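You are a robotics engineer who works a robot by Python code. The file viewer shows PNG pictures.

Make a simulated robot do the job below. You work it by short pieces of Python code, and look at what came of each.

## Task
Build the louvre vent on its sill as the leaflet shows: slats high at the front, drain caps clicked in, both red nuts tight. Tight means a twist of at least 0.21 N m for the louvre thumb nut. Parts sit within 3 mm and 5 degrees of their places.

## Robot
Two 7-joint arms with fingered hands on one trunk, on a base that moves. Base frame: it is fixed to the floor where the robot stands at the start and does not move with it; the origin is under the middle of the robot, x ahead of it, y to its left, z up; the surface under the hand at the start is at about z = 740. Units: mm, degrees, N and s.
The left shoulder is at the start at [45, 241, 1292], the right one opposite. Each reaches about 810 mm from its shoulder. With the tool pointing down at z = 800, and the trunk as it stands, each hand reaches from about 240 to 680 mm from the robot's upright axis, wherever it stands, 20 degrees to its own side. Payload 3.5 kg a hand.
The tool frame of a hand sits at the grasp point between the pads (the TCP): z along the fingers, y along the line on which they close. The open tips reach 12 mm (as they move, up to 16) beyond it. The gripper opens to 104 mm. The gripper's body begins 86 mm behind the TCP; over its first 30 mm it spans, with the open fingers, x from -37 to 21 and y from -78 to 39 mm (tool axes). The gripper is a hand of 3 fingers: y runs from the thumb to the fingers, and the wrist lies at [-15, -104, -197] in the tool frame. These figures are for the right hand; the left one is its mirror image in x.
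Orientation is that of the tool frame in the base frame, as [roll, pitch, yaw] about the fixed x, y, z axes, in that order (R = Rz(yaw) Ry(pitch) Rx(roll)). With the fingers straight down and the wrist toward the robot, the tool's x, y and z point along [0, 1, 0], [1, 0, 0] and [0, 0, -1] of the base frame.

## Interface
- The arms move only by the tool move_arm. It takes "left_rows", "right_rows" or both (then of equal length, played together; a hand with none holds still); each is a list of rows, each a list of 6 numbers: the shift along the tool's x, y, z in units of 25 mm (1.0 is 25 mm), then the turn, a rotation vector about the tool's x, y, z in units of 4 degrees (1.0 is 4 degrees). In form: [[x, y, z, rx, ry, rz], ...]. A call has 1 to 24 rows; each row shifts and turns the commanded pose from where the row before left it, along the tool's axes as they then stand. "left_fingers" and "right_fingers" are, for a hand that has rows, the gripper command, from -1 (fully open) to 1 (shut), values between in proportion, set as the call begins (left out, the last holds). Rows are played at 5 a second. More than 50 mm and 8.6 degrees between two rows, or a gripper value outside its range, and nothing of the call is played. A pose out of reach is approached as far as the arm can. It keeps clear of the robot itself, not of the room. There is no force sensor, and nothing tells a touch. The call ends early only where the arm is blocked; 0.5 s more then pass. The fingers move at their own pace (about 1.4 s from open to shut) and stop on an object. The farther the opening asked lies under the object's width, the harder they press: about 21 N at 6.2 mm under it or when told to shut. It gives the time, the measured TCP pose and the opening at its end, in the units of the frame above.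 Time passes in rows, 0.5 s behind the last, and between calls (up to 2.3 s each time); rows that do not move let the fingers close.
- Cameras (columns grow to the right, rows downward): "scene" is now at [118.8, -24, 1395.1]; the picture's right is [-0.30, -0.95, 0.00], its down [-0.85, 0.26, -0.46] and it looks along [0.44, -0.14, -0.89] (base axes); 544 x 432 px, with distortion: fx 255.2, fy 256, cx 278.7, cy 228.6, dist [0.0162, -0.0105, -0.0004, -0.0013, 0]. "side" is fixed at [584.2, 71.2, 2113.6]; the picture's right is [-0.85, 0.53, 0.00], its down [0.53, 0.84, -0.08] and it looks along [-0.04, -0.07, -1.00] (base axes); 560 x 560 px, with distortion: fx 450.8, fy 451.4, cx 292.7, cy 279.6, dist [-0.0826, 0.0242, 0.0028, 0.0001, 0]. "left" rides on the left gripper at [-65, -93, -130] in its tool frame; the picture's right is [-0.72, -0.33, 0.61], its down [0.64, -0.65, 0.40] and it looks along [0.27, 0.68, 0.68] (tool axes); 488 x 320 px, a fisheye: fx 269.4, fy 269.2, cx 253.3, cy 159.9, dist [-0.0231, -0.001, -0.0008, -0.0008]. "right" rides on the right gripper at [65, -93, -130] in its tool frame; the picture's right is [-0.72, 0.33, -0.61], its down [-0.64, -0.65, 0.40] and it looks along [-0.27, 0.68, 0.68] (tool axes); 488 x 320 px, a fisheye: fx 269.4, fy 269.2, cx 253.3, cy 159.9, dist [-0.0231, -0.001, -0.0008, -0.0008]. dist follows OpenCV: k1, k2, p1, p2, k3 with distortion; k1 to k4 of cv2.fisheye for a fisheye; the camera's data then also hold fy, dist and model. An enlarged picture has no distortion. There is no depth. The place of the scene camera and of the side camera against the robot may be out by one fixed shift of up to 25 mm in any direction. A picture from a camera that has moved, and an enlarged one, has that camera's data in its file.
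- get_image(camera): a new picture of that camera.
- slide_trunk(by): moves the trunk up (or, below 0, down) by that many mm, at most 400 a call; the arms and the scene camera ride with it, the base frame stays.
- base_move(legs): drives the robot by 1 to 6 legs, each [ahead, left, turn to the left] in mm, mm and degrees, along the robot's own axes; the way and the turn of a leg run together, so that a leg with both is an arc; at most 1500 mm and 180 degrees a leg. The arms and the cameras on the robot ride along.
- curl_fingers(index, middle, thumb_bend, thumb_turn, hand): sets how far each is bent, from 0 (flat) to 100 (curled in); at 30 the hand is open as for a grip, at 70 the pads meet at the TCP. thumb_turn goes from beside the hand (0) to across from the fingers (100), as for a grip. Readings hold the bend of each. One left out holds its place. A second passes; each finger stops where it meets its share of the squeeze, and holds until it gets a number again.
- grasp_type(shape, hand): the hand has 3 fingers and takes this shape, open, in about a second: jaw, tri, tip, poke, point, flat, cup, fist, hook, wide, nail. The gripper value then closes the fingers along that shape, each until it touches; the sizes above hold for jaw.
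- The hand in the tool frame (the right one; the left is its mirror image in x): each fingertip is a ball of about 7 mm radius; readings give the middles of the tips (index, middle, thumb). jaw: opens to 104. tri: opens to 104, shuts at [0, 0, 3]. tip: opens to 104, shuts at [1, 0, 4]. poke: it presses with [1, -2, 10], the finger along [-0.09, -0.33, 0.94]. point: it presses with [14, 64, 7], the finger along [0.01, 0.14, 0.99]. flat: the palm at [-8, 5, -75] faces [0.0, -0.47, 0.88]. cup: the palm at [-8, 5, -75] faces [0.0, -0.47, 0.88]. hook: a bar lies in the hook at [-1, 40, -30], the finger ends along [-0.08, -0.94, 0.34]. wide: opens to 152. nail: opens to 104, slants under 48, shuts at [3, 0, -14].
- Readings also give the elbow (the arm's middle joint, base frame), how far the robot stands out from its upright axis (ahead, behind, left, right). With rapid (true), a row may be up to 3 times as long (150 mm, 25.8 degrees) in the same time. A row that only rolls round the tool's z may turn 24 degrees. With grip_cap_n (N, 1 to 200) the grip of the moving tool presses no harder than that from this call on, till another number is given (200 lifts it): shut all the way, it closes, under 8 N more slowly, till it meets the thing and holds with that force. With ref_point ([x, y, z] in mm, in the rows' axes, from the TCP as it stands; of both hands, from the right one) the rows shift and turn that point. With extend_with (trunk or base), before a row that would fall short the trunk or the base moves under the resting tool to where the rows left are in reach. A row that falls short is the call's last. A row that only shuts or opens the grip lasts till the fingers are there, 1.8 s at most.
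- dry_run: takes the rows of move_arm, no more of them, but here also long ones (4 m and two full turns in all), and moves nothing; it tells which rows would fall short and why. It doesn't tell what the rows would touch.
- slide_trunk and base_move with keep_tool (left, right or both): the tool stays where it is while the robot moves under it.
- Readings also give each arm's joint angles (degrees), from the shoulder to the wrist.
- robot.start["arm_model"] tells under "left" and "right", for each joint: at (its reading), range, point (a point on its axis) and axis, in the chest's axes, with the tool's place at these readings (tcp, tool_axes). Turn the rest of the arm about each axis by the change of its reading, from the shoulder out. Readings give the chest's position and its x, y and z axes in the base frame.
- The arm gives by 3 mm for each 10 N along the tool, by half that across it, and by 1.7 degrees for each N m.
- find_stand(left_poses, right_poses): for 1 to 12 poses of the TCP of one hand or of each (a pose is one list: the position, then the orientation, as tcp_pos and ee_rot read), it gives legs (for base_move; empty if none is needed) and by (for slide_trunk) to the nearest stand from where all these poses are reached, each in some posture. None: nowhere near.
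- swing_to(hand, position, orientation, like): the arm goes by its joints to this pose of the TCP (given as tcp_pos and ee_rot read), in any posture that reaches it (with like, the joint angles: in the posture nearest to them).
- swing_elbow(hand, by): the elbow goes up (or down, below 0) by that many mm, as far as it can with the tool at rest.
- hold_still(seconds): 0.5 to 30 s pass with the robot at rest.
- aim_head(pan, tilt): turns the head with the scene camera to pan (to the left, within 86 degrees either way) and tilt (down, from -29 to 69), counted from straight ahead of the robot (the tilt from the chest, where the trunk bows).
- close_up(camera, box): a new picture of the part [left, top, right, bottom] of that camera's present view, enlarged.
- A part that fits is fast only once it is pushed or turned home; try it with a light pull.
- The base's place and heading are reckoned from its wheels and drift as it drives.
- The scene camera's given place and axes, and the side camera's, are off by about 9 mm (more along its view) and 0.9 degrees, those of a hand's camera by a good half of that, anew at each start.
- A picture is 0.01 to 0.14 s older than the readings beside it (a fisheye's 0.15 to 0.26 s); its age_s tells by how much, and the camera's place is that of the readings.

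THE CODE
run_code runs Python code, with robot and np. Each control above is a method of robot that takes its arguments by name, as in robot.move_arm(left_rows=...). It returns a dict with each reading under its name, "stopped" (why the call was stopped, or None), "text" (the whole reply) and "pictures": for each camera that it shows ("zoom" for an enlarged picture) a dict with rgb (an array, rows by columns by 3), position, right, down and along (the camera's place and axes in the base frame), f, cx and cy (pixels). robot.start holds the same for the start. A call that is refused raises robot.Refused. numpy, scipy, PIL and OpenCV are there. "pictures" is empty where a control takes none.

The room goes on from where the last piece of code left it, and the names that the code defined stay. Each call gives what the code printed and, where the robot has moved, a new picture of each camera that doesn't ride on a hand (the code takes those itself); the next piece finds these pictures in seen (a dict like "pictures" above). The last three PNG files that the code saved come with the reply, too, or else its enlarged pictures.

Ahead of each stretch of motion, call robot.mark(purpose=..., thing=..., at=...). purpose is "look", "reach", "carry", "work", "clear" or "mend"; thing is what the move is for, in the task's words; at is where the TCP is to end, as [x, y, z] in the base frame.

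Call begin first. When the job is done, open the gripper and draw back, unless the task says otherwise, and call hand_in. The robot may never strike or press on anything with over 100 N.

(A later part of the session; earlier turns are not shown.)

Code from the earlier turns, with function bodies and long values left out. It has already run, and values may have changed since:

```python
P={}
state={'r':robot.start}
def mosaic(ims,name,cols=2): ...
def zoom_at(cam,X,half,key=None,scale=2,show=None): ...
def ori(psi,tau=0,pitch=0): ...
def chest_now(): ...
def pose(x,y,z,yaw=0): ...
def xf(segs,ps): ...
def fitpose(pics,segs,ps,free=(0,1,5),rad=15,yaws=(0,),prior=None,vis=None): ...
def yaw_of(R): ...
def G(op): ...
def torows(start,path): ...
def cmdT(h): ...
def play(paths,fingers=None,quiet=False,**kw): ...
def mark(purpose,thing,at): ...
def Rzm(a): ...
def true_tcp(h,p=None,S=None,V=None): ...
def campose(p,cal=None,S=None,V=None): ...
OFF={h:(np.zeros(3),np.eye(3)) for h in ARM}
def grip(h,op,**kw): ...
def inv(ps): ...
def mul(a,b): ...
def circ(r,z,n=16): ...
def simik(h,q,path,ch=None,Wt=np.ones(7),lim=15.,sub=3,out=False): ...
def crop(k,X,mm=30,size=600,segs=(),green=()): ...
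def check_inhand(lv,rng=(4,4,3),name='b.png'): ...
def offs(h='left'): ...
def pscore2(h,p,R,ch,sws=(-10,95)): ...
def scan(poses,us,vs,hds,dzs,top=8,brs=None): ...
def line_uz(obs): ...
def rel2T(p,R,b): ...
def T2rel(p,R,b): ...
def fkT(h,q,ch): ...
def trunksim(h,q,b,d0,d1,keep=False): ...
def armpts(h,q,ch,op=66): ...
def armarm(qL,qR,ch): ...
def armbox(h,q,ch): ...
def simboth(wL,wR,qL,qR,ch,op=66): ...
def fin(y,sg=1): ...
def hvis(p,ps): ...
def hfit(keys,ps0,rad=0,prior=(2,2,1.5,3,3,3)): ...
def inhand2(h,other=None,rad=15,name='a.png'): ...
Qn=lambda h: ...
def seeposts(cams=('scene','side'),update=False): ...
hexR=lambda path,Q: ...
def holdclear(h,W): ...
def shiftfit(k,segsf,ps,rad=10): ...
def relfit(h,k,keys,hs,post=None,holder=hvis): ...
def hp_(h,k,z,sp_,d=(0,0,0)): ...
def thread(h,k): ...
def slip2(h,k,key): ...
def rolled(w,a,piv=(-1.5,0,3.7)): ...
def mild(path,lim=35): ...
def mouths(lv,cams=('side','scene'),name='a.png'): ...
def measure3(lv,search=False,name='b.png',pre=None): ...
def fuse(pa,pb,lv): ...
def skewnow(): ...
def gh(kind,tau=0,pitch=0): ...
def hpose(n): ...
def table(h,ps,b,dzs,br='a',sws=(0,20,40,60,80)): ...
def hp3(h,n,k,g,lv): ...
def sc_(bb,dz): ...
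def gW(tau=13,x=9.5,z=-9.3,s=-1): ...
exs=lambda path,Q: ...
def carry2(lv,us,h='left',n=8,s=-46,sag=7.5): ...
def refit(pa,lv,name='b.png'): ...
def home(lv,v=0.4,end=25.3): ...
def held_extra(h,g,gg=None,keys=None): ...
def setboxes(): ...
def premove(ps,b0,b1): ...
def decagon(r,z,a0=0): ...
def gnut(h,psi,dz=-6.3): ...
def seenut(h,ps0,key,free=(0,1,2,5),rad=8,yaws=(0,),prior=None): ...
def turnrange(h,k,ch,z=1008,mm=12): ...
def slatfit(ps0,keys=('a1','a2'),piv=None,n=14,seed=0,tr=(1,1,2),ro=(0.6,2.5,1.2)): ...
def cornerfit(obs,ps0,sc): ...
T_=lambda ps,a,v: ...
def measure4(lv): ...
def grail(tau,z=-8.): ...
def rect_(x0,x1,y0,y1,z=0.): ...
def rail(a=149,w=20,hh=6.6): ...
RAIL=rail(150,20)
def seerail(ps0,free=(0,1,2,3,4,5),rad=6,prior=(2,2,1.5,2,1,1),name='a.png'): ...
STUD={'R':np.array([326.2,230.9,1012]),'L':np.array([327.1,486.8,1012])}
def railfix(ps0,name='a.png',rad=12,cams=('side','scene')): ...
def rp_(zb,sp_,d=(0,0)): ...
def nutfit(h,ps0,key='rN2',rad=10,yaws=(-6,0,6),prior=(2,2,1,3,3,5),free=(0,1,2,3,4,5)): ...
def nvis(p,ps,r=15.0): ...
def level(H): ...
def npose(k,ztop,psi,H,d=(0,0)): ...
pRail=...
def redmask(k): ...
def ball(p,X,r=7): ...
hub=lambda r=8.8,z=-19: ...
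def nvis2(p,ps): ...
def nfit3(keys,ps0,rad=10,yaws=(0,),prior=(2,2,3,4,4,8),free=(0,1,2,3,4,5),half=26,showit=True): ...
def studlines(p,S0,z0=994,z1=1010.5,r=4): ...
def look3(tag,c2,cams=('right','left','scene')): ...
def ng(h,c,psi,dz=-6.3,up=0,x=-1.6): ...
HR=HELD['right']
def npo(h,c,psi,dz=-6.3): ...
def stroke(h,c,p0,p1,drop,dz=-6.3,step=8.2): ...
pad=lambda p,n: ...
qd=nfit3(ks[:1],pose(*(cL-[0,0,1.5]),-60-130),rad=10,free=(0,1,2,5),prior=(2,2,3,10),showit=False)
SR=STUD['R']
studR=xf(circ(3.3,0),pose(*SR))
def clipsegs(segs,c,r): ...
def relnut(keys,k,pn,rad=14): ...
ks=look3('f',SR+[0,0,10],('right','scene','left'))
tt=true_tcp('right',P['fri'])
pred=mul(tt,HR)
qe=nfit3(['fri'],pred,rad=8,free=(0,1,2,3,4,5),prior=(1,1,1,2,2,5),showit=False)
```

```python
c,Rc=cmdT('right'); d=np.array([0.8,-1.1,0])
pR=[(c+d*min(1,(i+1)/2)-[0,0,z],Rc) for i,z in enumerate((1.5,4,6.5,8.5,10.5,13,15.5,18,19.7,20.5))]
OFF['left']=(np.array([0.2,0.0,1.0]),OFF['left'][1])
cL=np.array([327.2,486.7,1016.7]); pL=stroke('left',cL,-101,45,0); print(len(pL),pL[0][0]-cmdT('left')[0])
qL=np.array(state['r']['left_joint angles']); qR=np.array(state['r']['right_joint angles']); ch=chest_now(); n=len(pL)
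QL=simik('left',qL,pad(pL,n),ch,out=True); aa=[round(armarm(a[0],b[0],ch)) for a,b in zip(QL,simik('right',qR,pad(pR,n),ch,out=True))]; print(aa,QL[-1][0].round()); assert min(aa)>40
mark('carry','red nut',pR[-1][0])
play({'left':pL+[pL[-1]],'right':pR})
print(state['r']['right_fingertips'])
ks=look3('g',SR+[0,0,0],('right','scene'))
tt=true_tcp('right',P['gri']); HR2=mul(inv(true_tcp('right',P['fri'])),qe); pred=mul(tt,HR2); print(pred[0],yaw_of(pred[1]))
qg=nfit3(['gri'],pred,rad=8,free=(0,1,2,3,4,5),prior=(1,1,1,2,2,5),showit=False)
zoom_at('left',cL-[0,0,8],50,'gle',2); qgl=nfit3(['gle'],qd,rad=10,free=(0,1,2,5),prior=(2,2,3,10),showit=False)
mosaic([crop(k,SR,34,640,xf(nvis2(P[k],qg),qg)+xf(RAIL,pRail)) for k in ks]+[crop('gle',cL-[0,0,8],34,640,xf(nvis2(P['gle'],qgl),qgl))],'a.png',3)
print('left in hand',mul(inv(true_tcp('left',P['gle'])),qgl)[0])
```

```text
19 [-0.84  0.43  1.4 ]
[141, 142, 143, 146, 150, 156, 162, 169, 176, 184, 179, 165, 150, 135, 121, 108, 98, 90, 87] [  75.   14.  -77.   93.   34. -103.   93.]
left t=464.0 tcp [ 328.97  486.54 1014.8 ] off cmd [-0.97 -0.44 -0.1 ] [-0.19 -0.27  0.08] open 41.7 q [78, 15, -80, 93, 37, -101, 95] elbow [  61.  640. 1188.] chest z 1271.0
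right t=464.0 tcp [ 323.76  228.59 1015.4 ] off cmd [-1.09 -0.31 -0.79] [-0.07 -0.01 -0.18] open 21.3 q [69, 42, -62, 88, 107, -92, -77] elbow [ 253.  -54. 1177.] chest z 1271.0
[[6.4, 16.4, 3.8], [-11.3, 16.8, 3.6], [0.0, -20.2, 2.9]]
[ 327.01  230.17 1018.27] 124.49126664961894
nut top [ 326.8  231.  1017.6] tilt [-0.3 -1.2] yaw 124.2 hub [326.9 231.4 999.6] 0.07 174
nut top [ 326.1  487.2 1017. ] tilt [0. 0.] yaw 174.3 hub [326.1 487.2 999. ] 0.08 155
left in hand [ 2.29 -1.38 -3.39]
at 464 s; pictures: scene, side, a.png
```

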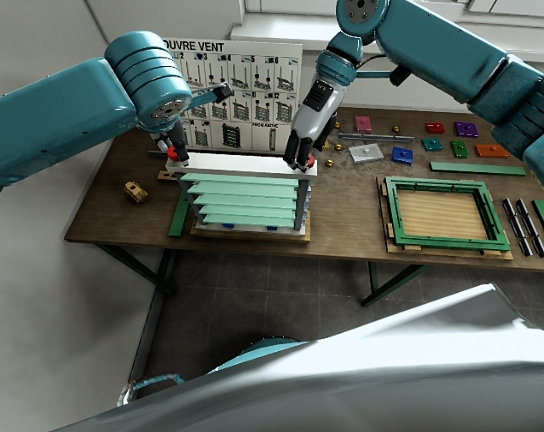

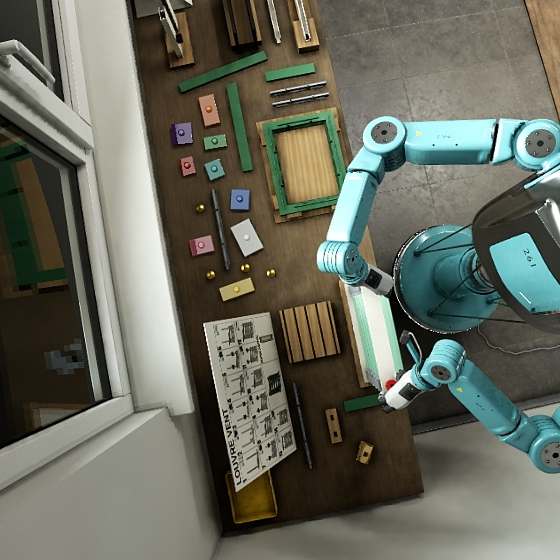

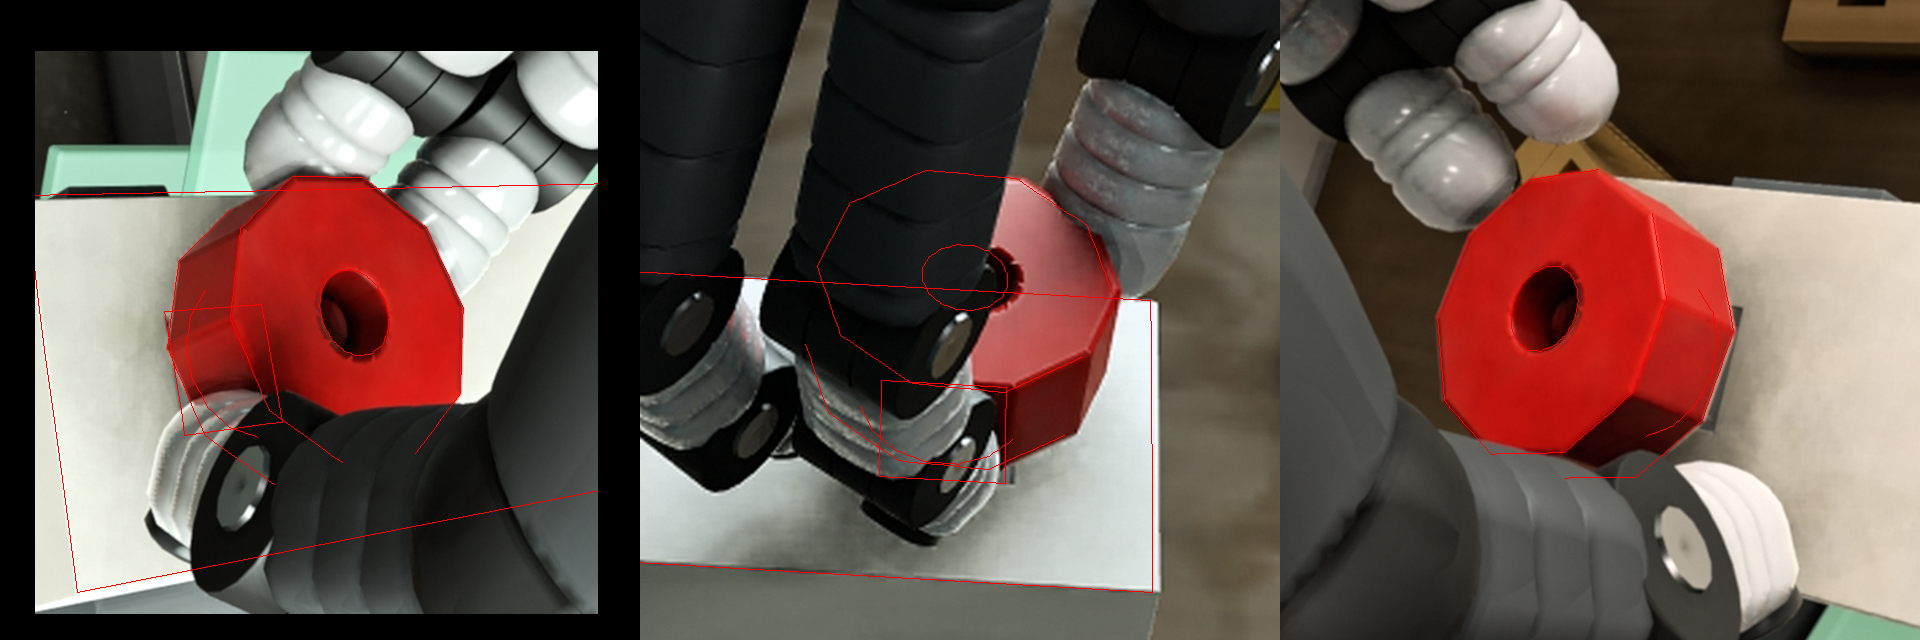

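```python
print(mul(inv(true_tcp('right',P['gri'])),qg)[0])
XY={'left':np.array([2.0,-1.7]),'right':np.array([-1.9,-1.0])}
def psi_of(h): R=cmdT(h)[1]; return float(np.degrees(np.arctan2(R[1,1],R[0,1])))
def turn(h,by,drop=0,d=(0,0,0),step=8.2):
    c,R=cmdT(h); ax=c+R@np.r_[XY[h],3.5]; n=max(int(np.ceil(abs(by)/step+0.7)),3); a=np.cumsum(np.r_[0.65,np.ones(n-2),0.65]); a/=a[-1]
    return [(ax+Rzm(by*x)@(c-ax)-[0,0,drop*x]+np.array(d)*min(1,(i+1)/2),Rzm(by*x)@R) for i,x in enumerate(a)]
def chk(pL,pR):
    qL=np.array(state['r']['left_joint angles']); qR=np.array(state['r']['right_joint angles']); ch=chest_now(); n=max(len(pL),len(pR))
    QL=simik('left',qL,pad(pL,n),ch,out=True); QR=simik('right',qR,pad(pR,n),ch,out=True); aa=[round(armarm(a[0],b[0],ch)) for a,b in zip(QL,QR)]
    print('arm-arm',min(aa),QL[-1][0].round(),QR[-1][0].round()); assert min(aa)>35
pL=[cmdT('left')]*3+turn('left',-146,1.3,(0,0,-0.4)); pR=turn('right',-144,1.4,(0,0,-0.5)); chk(pL,pR)
mark('work','red nut',pL[-1][0])
play({'left':pL+[pL[-1]],'right':pR},{'left':1.0,'right':1.0},grip_cap_n=10)
NUT={'left':qgl,'right':qg}
def seeboth(tag,dy={'left':0,'right':0},dz=-1.0,extra=('scene',)):
    ims=[]
    for h in ('left','right'):
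        if h not in dy: continue
        p0=NUT[h]; S=STUD['L' if h=='left' else 'R']; ps0=pose(S[0],S[1],p0[0][2]+dz,yaw_of(p0[1])+dy[h]); key=tag+h[:2]
        zoom_at(h,ps0[0]-[0,0,8],50,key,2); print(h,end=' ')
        ps=nfit3([key],ps0,rad=12,yaws=(-12,-6,0,6,12),free=(0,1,2,5),prior=(2,2,3,15),showit=False); NUT[h]=ps
        print('   turned',round((yaw_of(ps[1])-yaw_of(p0[1])-dy[h]+180)%360-180+dy[h],1),'of',dy[h],'in hand',mul(inv(true_tcp(h,P[key])),ps)[0].round(1),'tips',state['r'][h+'_fingertips'])
        ims.append(crop(key,ps[0]-[0,0,8],30,480,xf(nvis2(P[key],ps),ps)))
        for cam in extra:
            k2=key+cam[:2]; zoom_at(cam,ps[0]-[0,0,8],24,k2,2); ims.append(crop(k2,ps[0]-[0,0,8],30,480,xf(nvis2(P[k2],ps),ps)))
    mosaic(ims,'a.png',4)
seeboth('h',{'left':-146,'right':-144})
```

```text
[-3.08 -0.46 -1.51]
arm-arm 85 [ 83.  10. -74.  45. 109. -90. -88.] [  61.   40.  -66.  128.   32. -111.   90.]
left t=469.0 tcp [ 325.38  484.44 1012.4 ] off cmd [ 0.32 -1.46 -0.8 ] [-0.6  -0.17 -0.02] open 20.1 q [82, 10, -73, 44, 108, -90, -88] elbow [  81.  616. 1213.] chest z 1270.7
right t=469.0 tcp [ 328.52  233.27 1015.3 ] off cmd [0.6  1.67 1.01] [ 0.45 -0.17 -0.09] open 21.3 q [60, 39, -63, 128, 31, -111, 89] elbow [ 241.  -45. 1135.] chest z 1270.7
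left nut top [ 327.   486.9 1016.8] tilt [0. 0.] yaw 43.5 hub [327.  486.9 998.8] 0.11 110
   turned -130.8 of -146 in hand [ 1.2 -2.  -5.2] tips [[-5.8, 16.5, 3.9], [10.8, 14.6, 4.7], [-0.4, -20.4, 2.9]]
right nut top [ 326.8  230.3 1018. ] tilt [0. 0.] yaw -16.6 hub [ 326.8  230.3 1000. ] 0.09 127
   turned -140.7 of -144 in hand [-3.  -1.8 -2.8] tips [[5.9, 14.7, 3.6], [-10.9, 15.7, 4.2], [-0.9, -21.3, 3.2]]
at 469 s; pictures: scene, side, a.png
```

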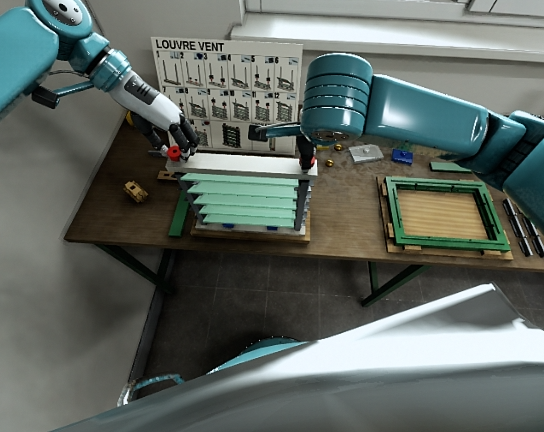

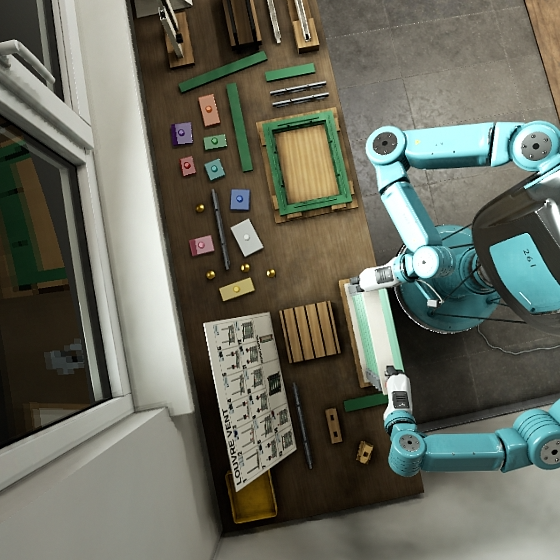

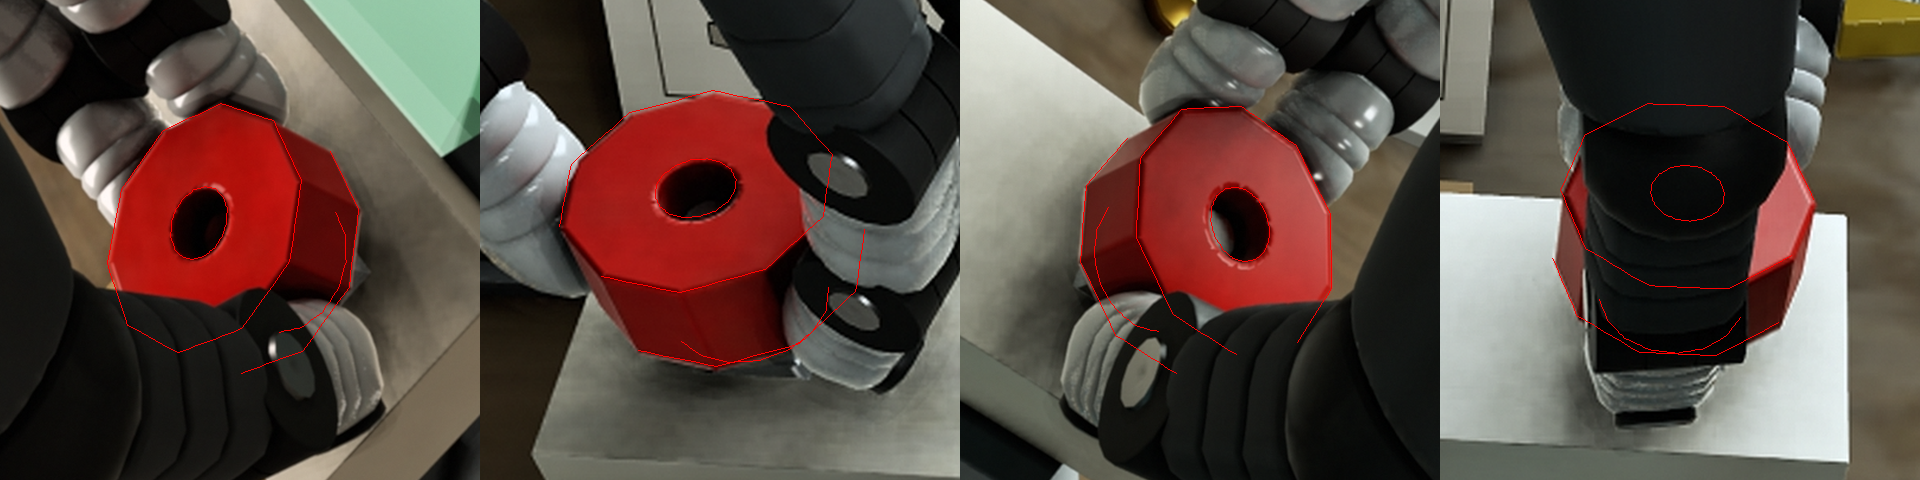

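```python
def nuth(key,k,yaw,z=1016.5,rad=12,pr=True):
    segs=[s for s in clipsegs(RAIL,np.array([128 if k=='R' else -128,0,0]),36) if max(abs(s[0][1]),abs(s[1][1]))>10 or abs(s[0][0])>140]
    r,e,n=fitpose([key],segs,pRail,free=(0,1),rad=rad,prior=(3,3)); S=STUD[k]+r[0]-pRail[0]
    d=campose(P[key])[0]-S; lat=np.cross(d,[0,0,1]); lat/=np.linalg.norm(lat)
    ps,e2,n2=fitpose([key],None,pose(S[0],S[1],z,yaw),free=(0,1,2,5),rad=rad,yaws=(-6,0,6),prior=(0.3,0.3,3,10),vis=nvis2)
    dd=ps[0]-np.r_[S[:2],ps[0][2]]; hor=np.r_[d[:2]/np.linalg.norm(d[:2]),0]; zz=ps[0][2]-(dd@hor)*d[2]/np.linalg.norm(d[:2])
    if pr: print(key,'z',round(zz,2),'lat',round(dd@lat,2),'yaw',round(yaw_of(ps[1]),1),'rail shift',(r[0]-pRail[0]).round(2),round(e,2),n,round(e2,2),n2)
    return zz,ps,crop(key,ps[0]-[0,0,8],28,480,xf(nvis2(P[key],ps),ps)+xf(segs,r))
ims=[nuth(*a)[2] for a in [('asc','L',-61),('dsc','L',172.8),('hlesc','L',43.5),('gsc','R',124),('hrisc','R',-16.6),('ble','L',-61),('gle','L',174),('hle','L',43.5),('gri','R',124),('hri','R',-16.6)]]
mosaic(ims,'a.png',4)
```

```text
asc z 1017.46 lat 0.28 yaw -62.0 rail shift [ 0.08 -0.13  0.  ] 0.06 109 0.11 137
dsc z 1016.96 lat 0.17 yaw 171.3 rail shift [ 0.23 -0.13  0.  ] 0.07 78 0.13 122
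hlesc z 1016.55 lat 0.16 yaw 44.1 rail shift [-0.04 -0.24  0.  ] 0.07 88 0.16 117
gsc z 1018.09 lat -0.25 yaw 124.6 rail shift [ 0.24 -0.76  0.  ] 0.06 97 0.12 83
hrisc z 1015.83 lat -0.7 yaw -14.7 rail shift [ 0.2  -0.83  0.  ] 0.07 110 0.16 68
ble z 1019.97 lat 1.1 yaw -62.0 rail shift [ 0.22 -1.8   0.  ] 0.12 88 0.08 161
gle z 1020.25 lat 0.36 yaw 174.6 rail shift [-0.12 -3.08  0.  ] 0.18 38 0.11 83
hle z 1016.48 lat -0.11 yaw 43.4 rail shift [ 0.13 -0.16  0.  ] 0.06 98 0.12 110
gri z 1018.1 lat -0.38 yaw 124.5 rail shift [ 0.38 -0.24  0.  ] 0.04 109 0.08 152
hri z 1019.35 lat -1.32 yaw -18.4 rail shift [0.52 3.39 0.  ] 0.05 82 0.1 69
at 469 s; pictures: a.png
```

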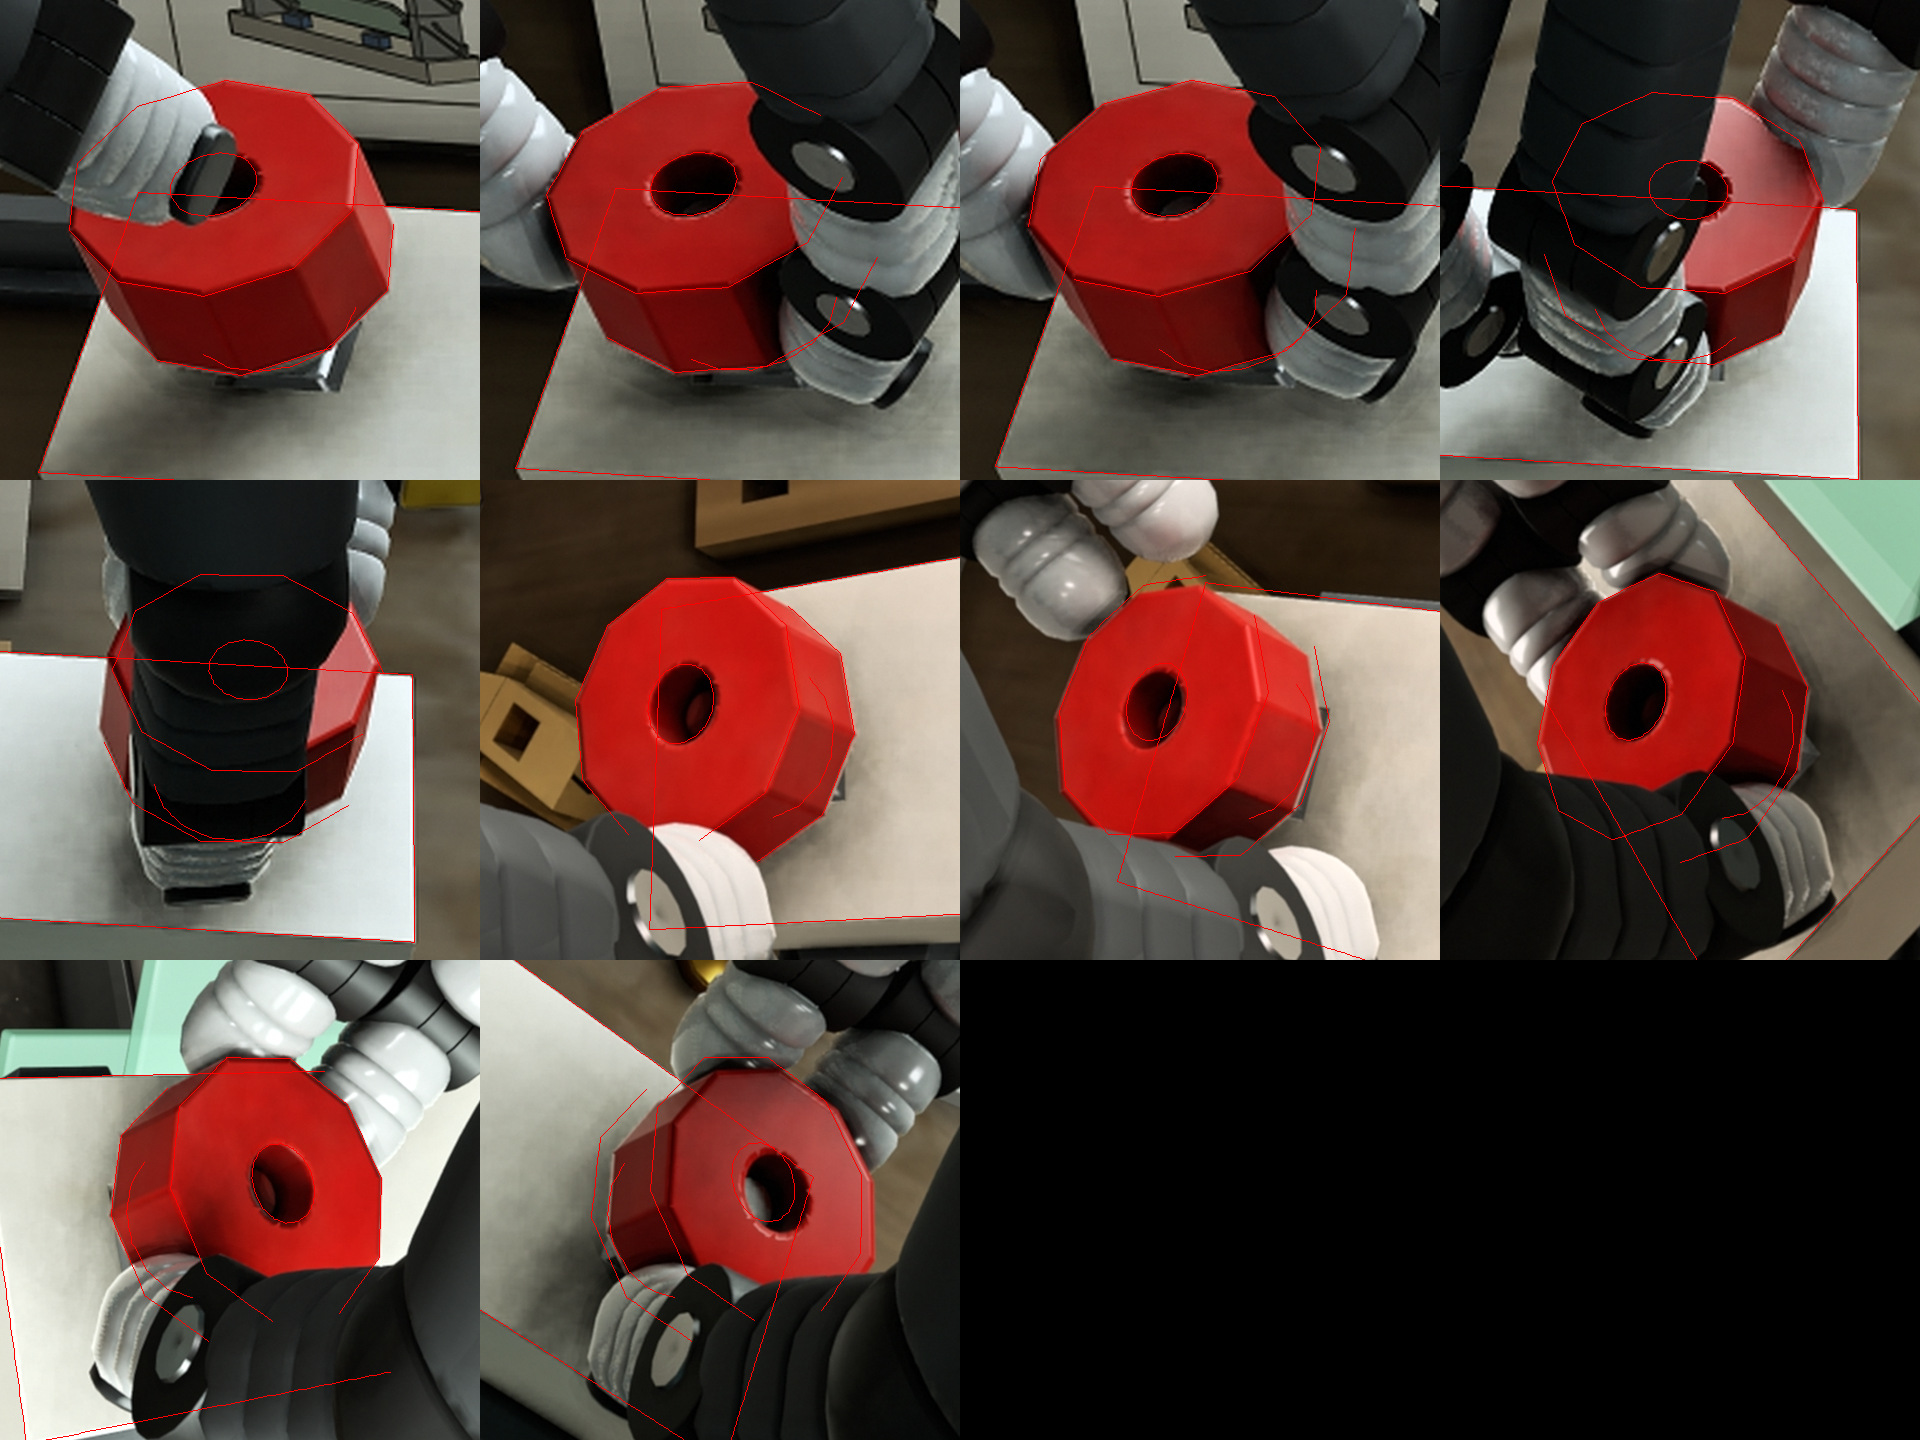

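```python
def roll(h,by,d=(0,0,0),step=14):
    """pure roll about the tool's z; the shift goes into the first, slower row"""
    c,R=cmdT(h); c=c+np.array(d,float); e=8.0; n=int(np.ceil((abs(by)-2*e)/step)); a=np.cumsum(np.r_[e,np.full(n,(abs(by)-2*e)/n),e])*np.sign(by)
    return [(c,R@Rzm(-x)) for x in a]
def axis_cmd(h,key,ps):
    return mul(inv(true_tcp(h,P[key])),ps)[0]
cl,Rl=cmdT('left'); cr,Rr=cmdT('right'); print(psi_of('left'),psi_of('right'),np.degrees(Rl[:2,2]),np.degrees(Rr[:2,2]))
aL=[cl+Rl@[1.2,-2.0,0], cl+Rl@np.r_[XY['left'],0]+ori(45)@[2.29-2.0,-1.38+1.7,0]]
aR=[cr+Rr@[-3.0,-1.8,0], cr+Rr@np.r_[XY['right'],0]+ori(141)@[-3.08+1.9,-0.46+1.0,0]]
print(aL,aR)
dL=np.mean(aL,0)-cl; dL[2]=2.0; dR=np.mean(aR,0)-cr; dR[2]=-0.2; print(dL,dR)
pL=[cmdT('left')]+roll('left',150,dL); pR=[cmdT('right')]+roll('right',162,dR); chk(pL,pR)
print(np.round(torows(cmdT('left'),pL),3)[:4])
mark('work','red nut',pL[-1][0])
play({'left':pL+[pL[-1]],'right':pR+[pR[-1]]},{'left':G(46),'right':G(46)})
seeboth('i',{'left':0,'right':0},0)
```

```text
-100.8668505045893 -2.9999802935960656 [-0.1  -0.13] [-0.05  0.05]
[array([ 326.62,  487.65, 1013.19]), array([ 327.37,  487.63, 1013.19])] [array([ 325.97,  228.69, 1014.29]), array([ 327.15,  231.  , 1014.29])]
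[1.93 1.73 2.  ] [-1.36 -1.74 -0.2 ]
arm-arm 89 [  79.   14.  -80.   92.   38. -104.   98.] [  70.   35.  -61.   80.  105. -104.  -92.]
[[ 0.    0.    0.    0.    0.    0.  ]
 [ 0.06 -0.08 -0.08 -0.    0.   -2.  ]
 [ 0.    0.    0.   -0.   -0.   -3.35]
 [ 0.    0.    0.   -0.    0.   -3.35]]
left t=473.2 tcp [ 326.75  486.77 1014.2 ] off cmd [-0.24 -0.86 -1.  ] [-0.15 -0.12  0.08] open 45.6 q [79, 14, -82, 92, 39, -102, 100] elbow [  68.  634. 1199.] chest z 1272.9
right t=473.2 tcp [ 325.84  231.3  1013.7 ] off cmd [-0.72  1.45 -0.39] [0.13 0.42 0.32] open 43.8 q [73, 36, -66, 79, 109, -101, -94] elbow [ 267.  -19. 1184.] chest z 1272.9
left nut top [ 327.   486.3 1015.6] tilt [0. 0.] yaw 42.4 hub [327.  486.3 997.6] 0.05 157
   turned -1.1 of 0 in hand [-0.5 -0.3 -2.8] tips [[-5.6, 30.3, 3.9], [10.8, 29.7, 4.0], [-0.1, -30.4, 2.9]]
right nut top [ 326.1  230.6 1018.2] tilt [0. 0.] yaw -14.6 hub [ 326.1  230.6 1000.2] 0.09 172
   turned 2.0 of 0 in hand [ 0.3  0.1 -4.3] tips [[5.9, 29.8, 3.5], [-10.3, 30.3, 4.3], [-0.1, -31.1, 3.3]]
at 473 s; pictures: scene, side, a.png
```

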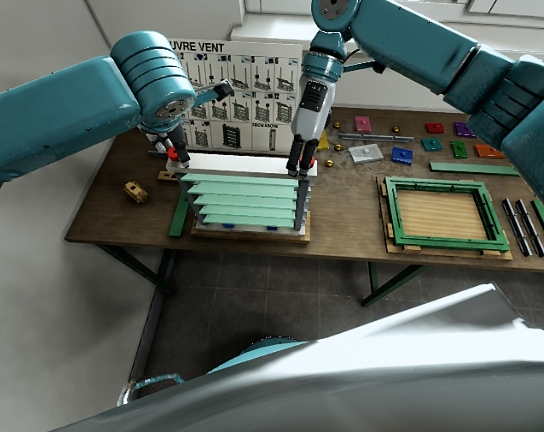

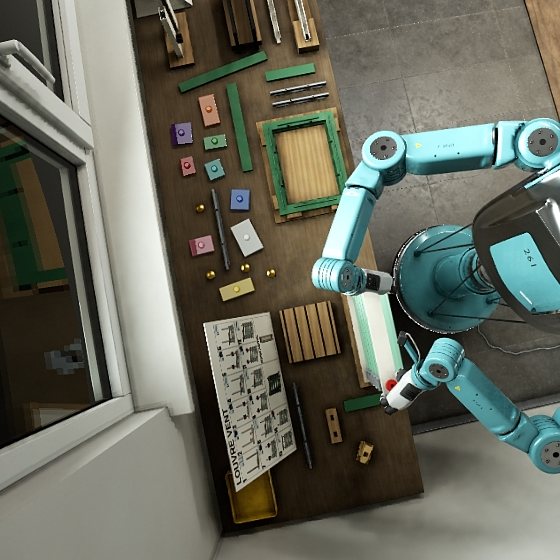

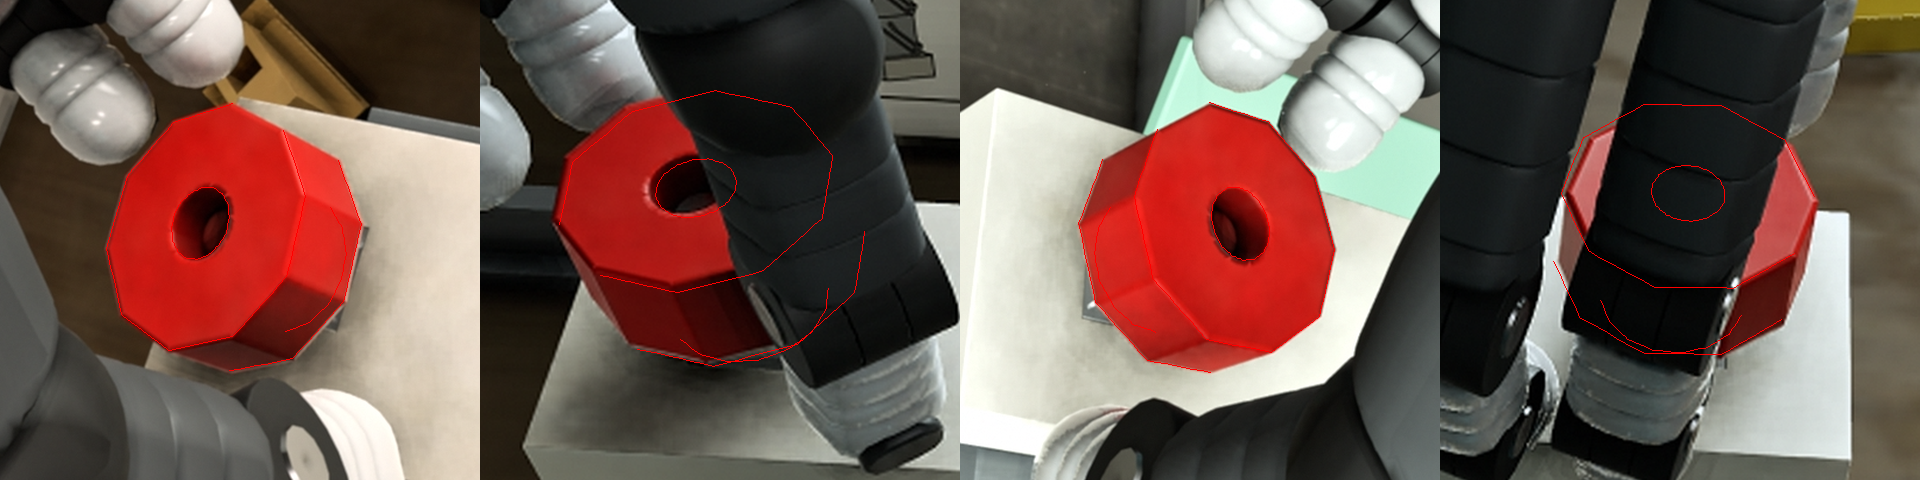

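```python
def cw(by={'left':162,'right':162},d={},cap=10,step=12,tag='j',see=True):
    paths={h:[cmdT(h)]+roll(h,-by[h],d.get(h,(0,0,-0.4)),step) for h in by}
    chk(paths.get('left',[cmdT('left')]),paths.get('right',[cmdT('right')]))
    mark('work','red nut',list(paths.values())[0][-1][0])
    play({h:p+[p[-1]] for h,p in paths.items()},{h:1.0 for h in by},grip_cap_n=cap)
    if see: seeboth(tag,{h:-by[h] for h in by},-0.5)
def back(by={'left':162,'right':162},d={},tag='k',see=True):
    paths={h:[cmdT(h)]+roll(h,by[h],d.get(h,(0,0,-0.15)),16) for h in by}
    chk(paths.get('left',[cmdT('left')]),paths.get('right',[cmdT('right')]))
    mark('work','red nut',list(paths.values())[0][-1][0])
    play(paths,{h:G(46) for h in by})
cw(tag='j'); _=nuth('jlesc','L',yaw_of(NUT['left'][1]),1016)
```

```text
arm-arm 91 [  86.   -1.  -77.   23.  110. -100. -108.] [  62.   41.  -67.  128.   32. -110.   91.]
left t=478.7 tcp [ 327.88  486.03 1014.2 ] off cmd [ 0.89 -1.61 -0.6 ] [-0.55  0.08 -0.22] open 21.6 q [86, -1, -76, 23, 109, -100, -108] elbow [ 106.  562. 1231.] chest z 1272.1
right t=478.7 tcp [ 326.15  229.92 1013.5 ] off cmd [-0.41  0.07 -0.19] [ 0.15 -0.16  0.01] open 19.0 q [60, 40, -65, 128, 31, -111, 90] elbow [ 241.  -52. 1142.] chest z 1272.1
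left nut top [ 327.6  486.1 1016.3] tilt [0. 0.] yaw -116.1 hub [327.6 486.1 998.3] 0.08 145
   turned -158.5 of -162 in hand [-0.3 -0.  -3. ] tips [[-5.8, 17.1, 3.3], [11.4, 13.1, 4.0], [0.9, -20.2, 3.2]]
right nut top [ 326.4  231.  1017.4] tilt [0. 0.] yaw -176.3 hub [326.4 231.  999.4] 0.08 124
   turned -161.7 of -162 in hand [ 1.  -0.2 -4. ] tips [[6.4, 17.8, 4.1], [-11.2, 14.2, 4.2], [-0.2, -18.4, 3.1]]
jlesc z 1015.98 lat 0.29 yaw -115.2 rail shift [-0.05 -0.23  0.  ] 0.12 88 0.11 95
at 479 s; pictures: scene, side, a.png
```

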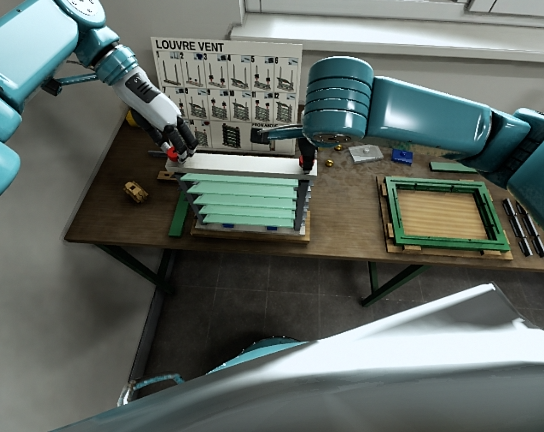

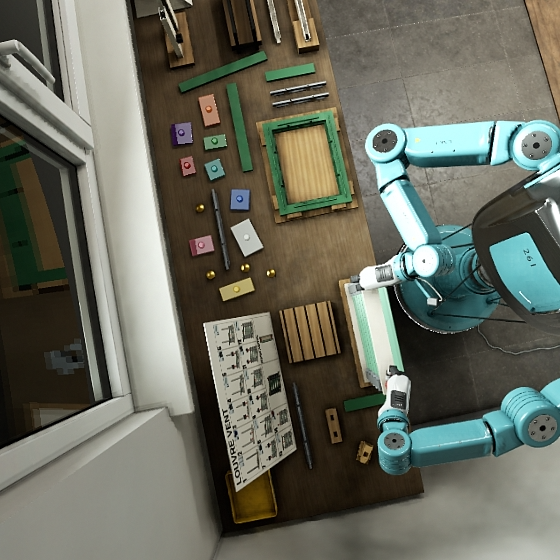

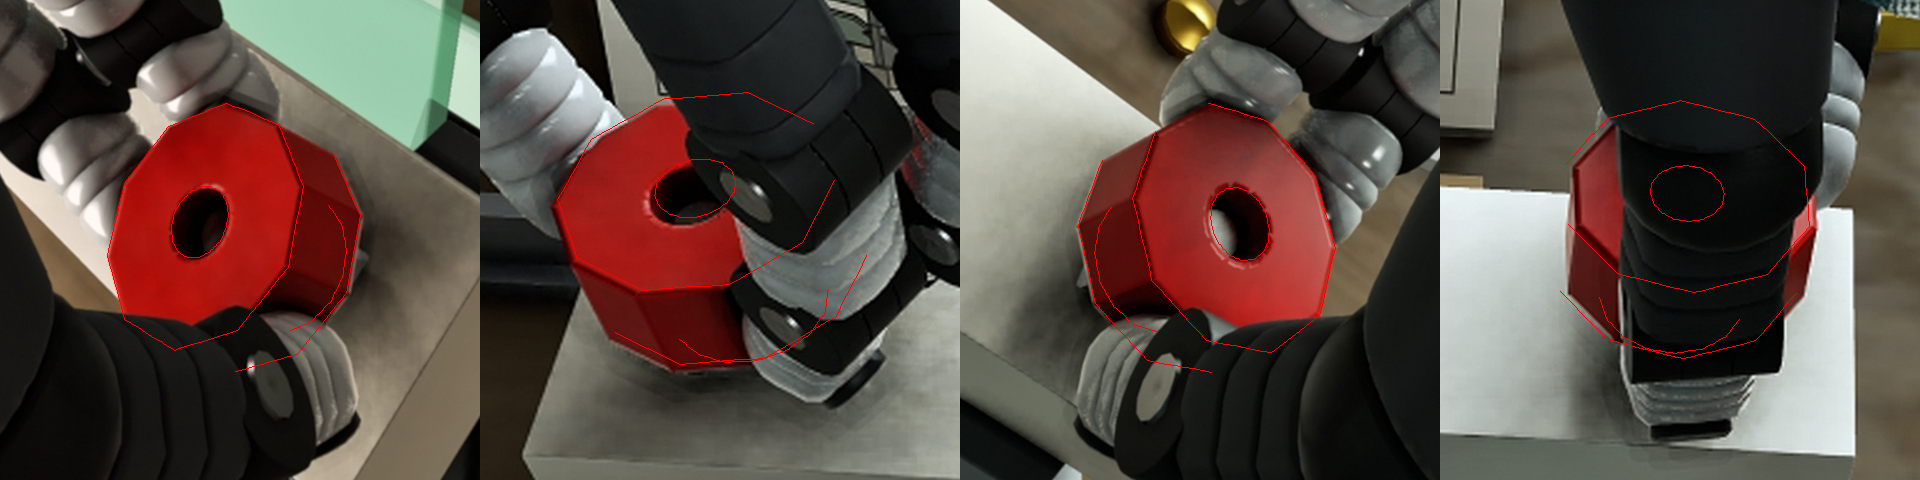

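```python
back(); cw({'left':156,'right':162},tag='k'); _=nuth('klesc','L',yaw_of(NUT['left'][1]),1015.5)
```

```text
arm-arm 91 [  80.   14.  -83.   92.   40. -102.  100.] [  71.   35.  -63.   80.  106. -103.  -93.]
left t=482.9 tcp [ 327.34  488.6  1014.1 ] off cmd [ 0.35  0.96 -0.55] [-0.02  0.03  0.28] open 45.5 q [82, 14, -85, 92, 42, -101, 102] elbow [  71.  638. 1211.] chest z 1272.0
right t=482.9 tcp [ 326.18  230.68 1013.7 ] off cmd [-0.38  0.83  0.16] [0.22 0.38 0.22] open 45.5 q [74, 36, -68, 79, 109, -100, -94] elbow [ 263.  -17. 1190.] chest z 1272.0
arm-arm 91 [ 85.   6. -78.  35. 113. -94. -98.] [  63.   41.  -68.  128.   33. -109.   92.]
left t=488.0 tcp [ 326.76  485.6  1013.8 ] off cmd [-0.23 -2.03 -0.45] [-0.25 -0.3  -0.32] open 19.2 q [85, 6, -78, 35, 112, -94, -98] elbow [  92.  596. 1223.] chest z 1271.9
right t=488.0 tcp [ 326.65  230.85 1013.6 ] off cmd [0.09 1.01 0.46] [ 0.25 -0.06 -0.18] open 20.7 q [62, 41, -67, 128, 32, -110, 92] elbow [ 243.  -55. 1149.] chest z 1271.9
left nut top [ 326.2  486.5 1016.4] tilt [0. 0.] yaw 84.2 hub [326.2 486.5 998.4] 0.14 135
   turned -159.8 of -156 in hand [-0.5 -0.  -3.3] tips [[-5.1, 18.5, 4.8], [11.2, 13.1, 3.5], [0.8, -18.9, 2.9]]
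right nut top [ 326.2  231.1 1017.7] tilt [0. 0.] yaw 23.5 hub [326.2 231.1 999.7] 0.08 131
   turned -160.2 of -162 in hand [-0.1 -0.6 -4.5] tips [[6.1, 17.4, 4.1], [-11.2, 16.1, 3.7], [-0.3, -19.3, 2.7]]
klesc z 1015.51 lat 0.23 yaw 84.0 rail shift [-0.26 -0.2   0.  ] 0.11 95 0.13 123
at 488 s; pictures: scene, side, a.png
```

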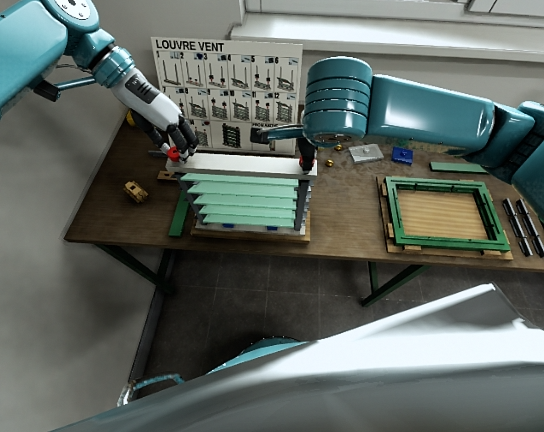

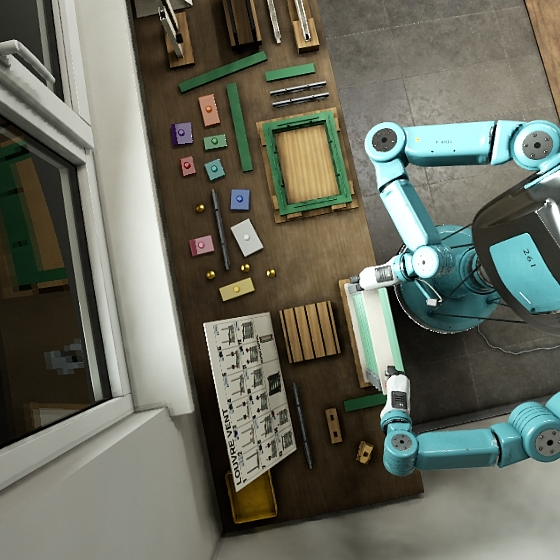

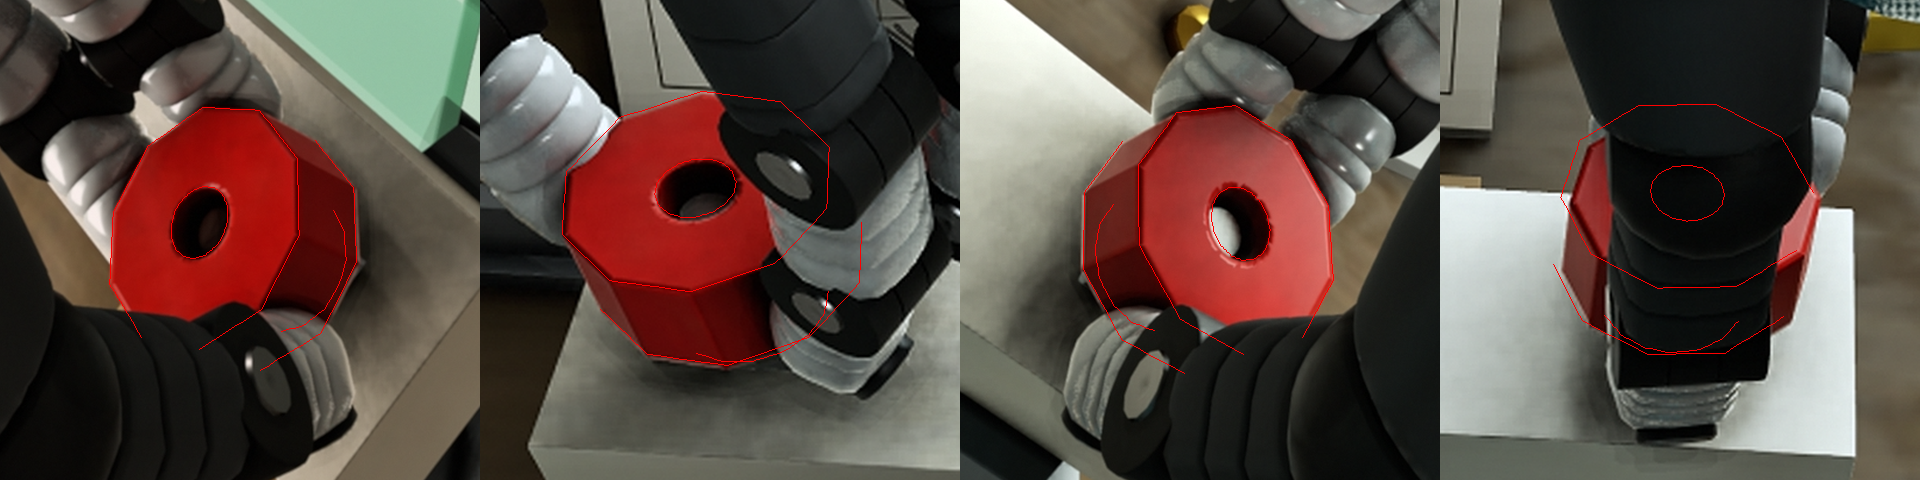

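```python
back({'left':156,'right':162}); cw({'left':156,'right':162},tag='l'); _=nuth('llesc','L',yaw_of(NUT['left'][1]),1015)
```

```text
arm-arm 89 [  84.   14.  -88.   92.   44. -100.  103.] [  73.   36.  -67.   80.  108. -101.  -93.]
left t=492.1 tcp [ 327.26  488.25 1013.5 ] off cmd [ 0.27  0.61 -0.6 ] [-0.15 -0.12 -0.02] open 46.7 q [85, 15, -89, 92, 45, -98, 104] elbow [  73.  641. 1220.] chest z 1272.3
right t=492.1 tcp [ 326.76  229.72 1012.8 ] off cmd [ 0.2  -0.13 -0.19] [-0.22  0.34  0.21] open 46.5 q [75, 36, -70, 79, 110, -100, -94] elbow [ 267.  -18. 1196.] chest z 1272.3
arm-arm 91 [ 86.   6. -81.  35. 115. -93. -98.] [  65.   42.  -70.  128.   34. -108.   94.]
left t=497.1 tcp [ 327.87  486.34 1013.3 ] off cmd [ 0.88 -1.3  -0.4 ] [-0.5  -0.12 -0.32] open 20.6 q [85, 5, -79, 34, 114, -94, -99] elbow [  94.  596. 1228.] chest z 1271.6
right t=497.1 tcp [ 326.97  230.01 1012.5 ] off cmd [ 0.41  0.16 -0.09] [-0.14  0.06 -0.08] open 23.3 q [64, 41, -70, 128, 34, -109, 93] elbow [ 248.  -53. 1156.] chest z 1271.6
left nut top [ 327.   486.7 1016.3] tilt [0. 0.] yaw -67.5 hub [327.  486.7 998.3] 0.12 124
   turned -151.6 of -156 in hand [-0.8 -0.1 -3.6] tips [[-5.9, 17.8, 3.8], [11.0, 15.3, 4.4], [0.8, -20.3, 2.4]]
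right nut top [ 326.4  231.2 1016.7] tilt [0. 0.] yaw -135.8 hub [326.4 231.2 998.7] 0.09 126
   turned -159.3 of -162 in hand [ 0.8 -0.3 -4.2] tips [[5.3, 18.2, 3.3], [-10.3, 15.9, 2.6], [1.7, -20.1, 2.5]]
llesc z 1014.58 lat 0.23 yaw -66.1 rail shift [0.03 0.08 0.  ] 0.06 92 0.09 108
at 497 s; pictures: scene, side, a.png
```

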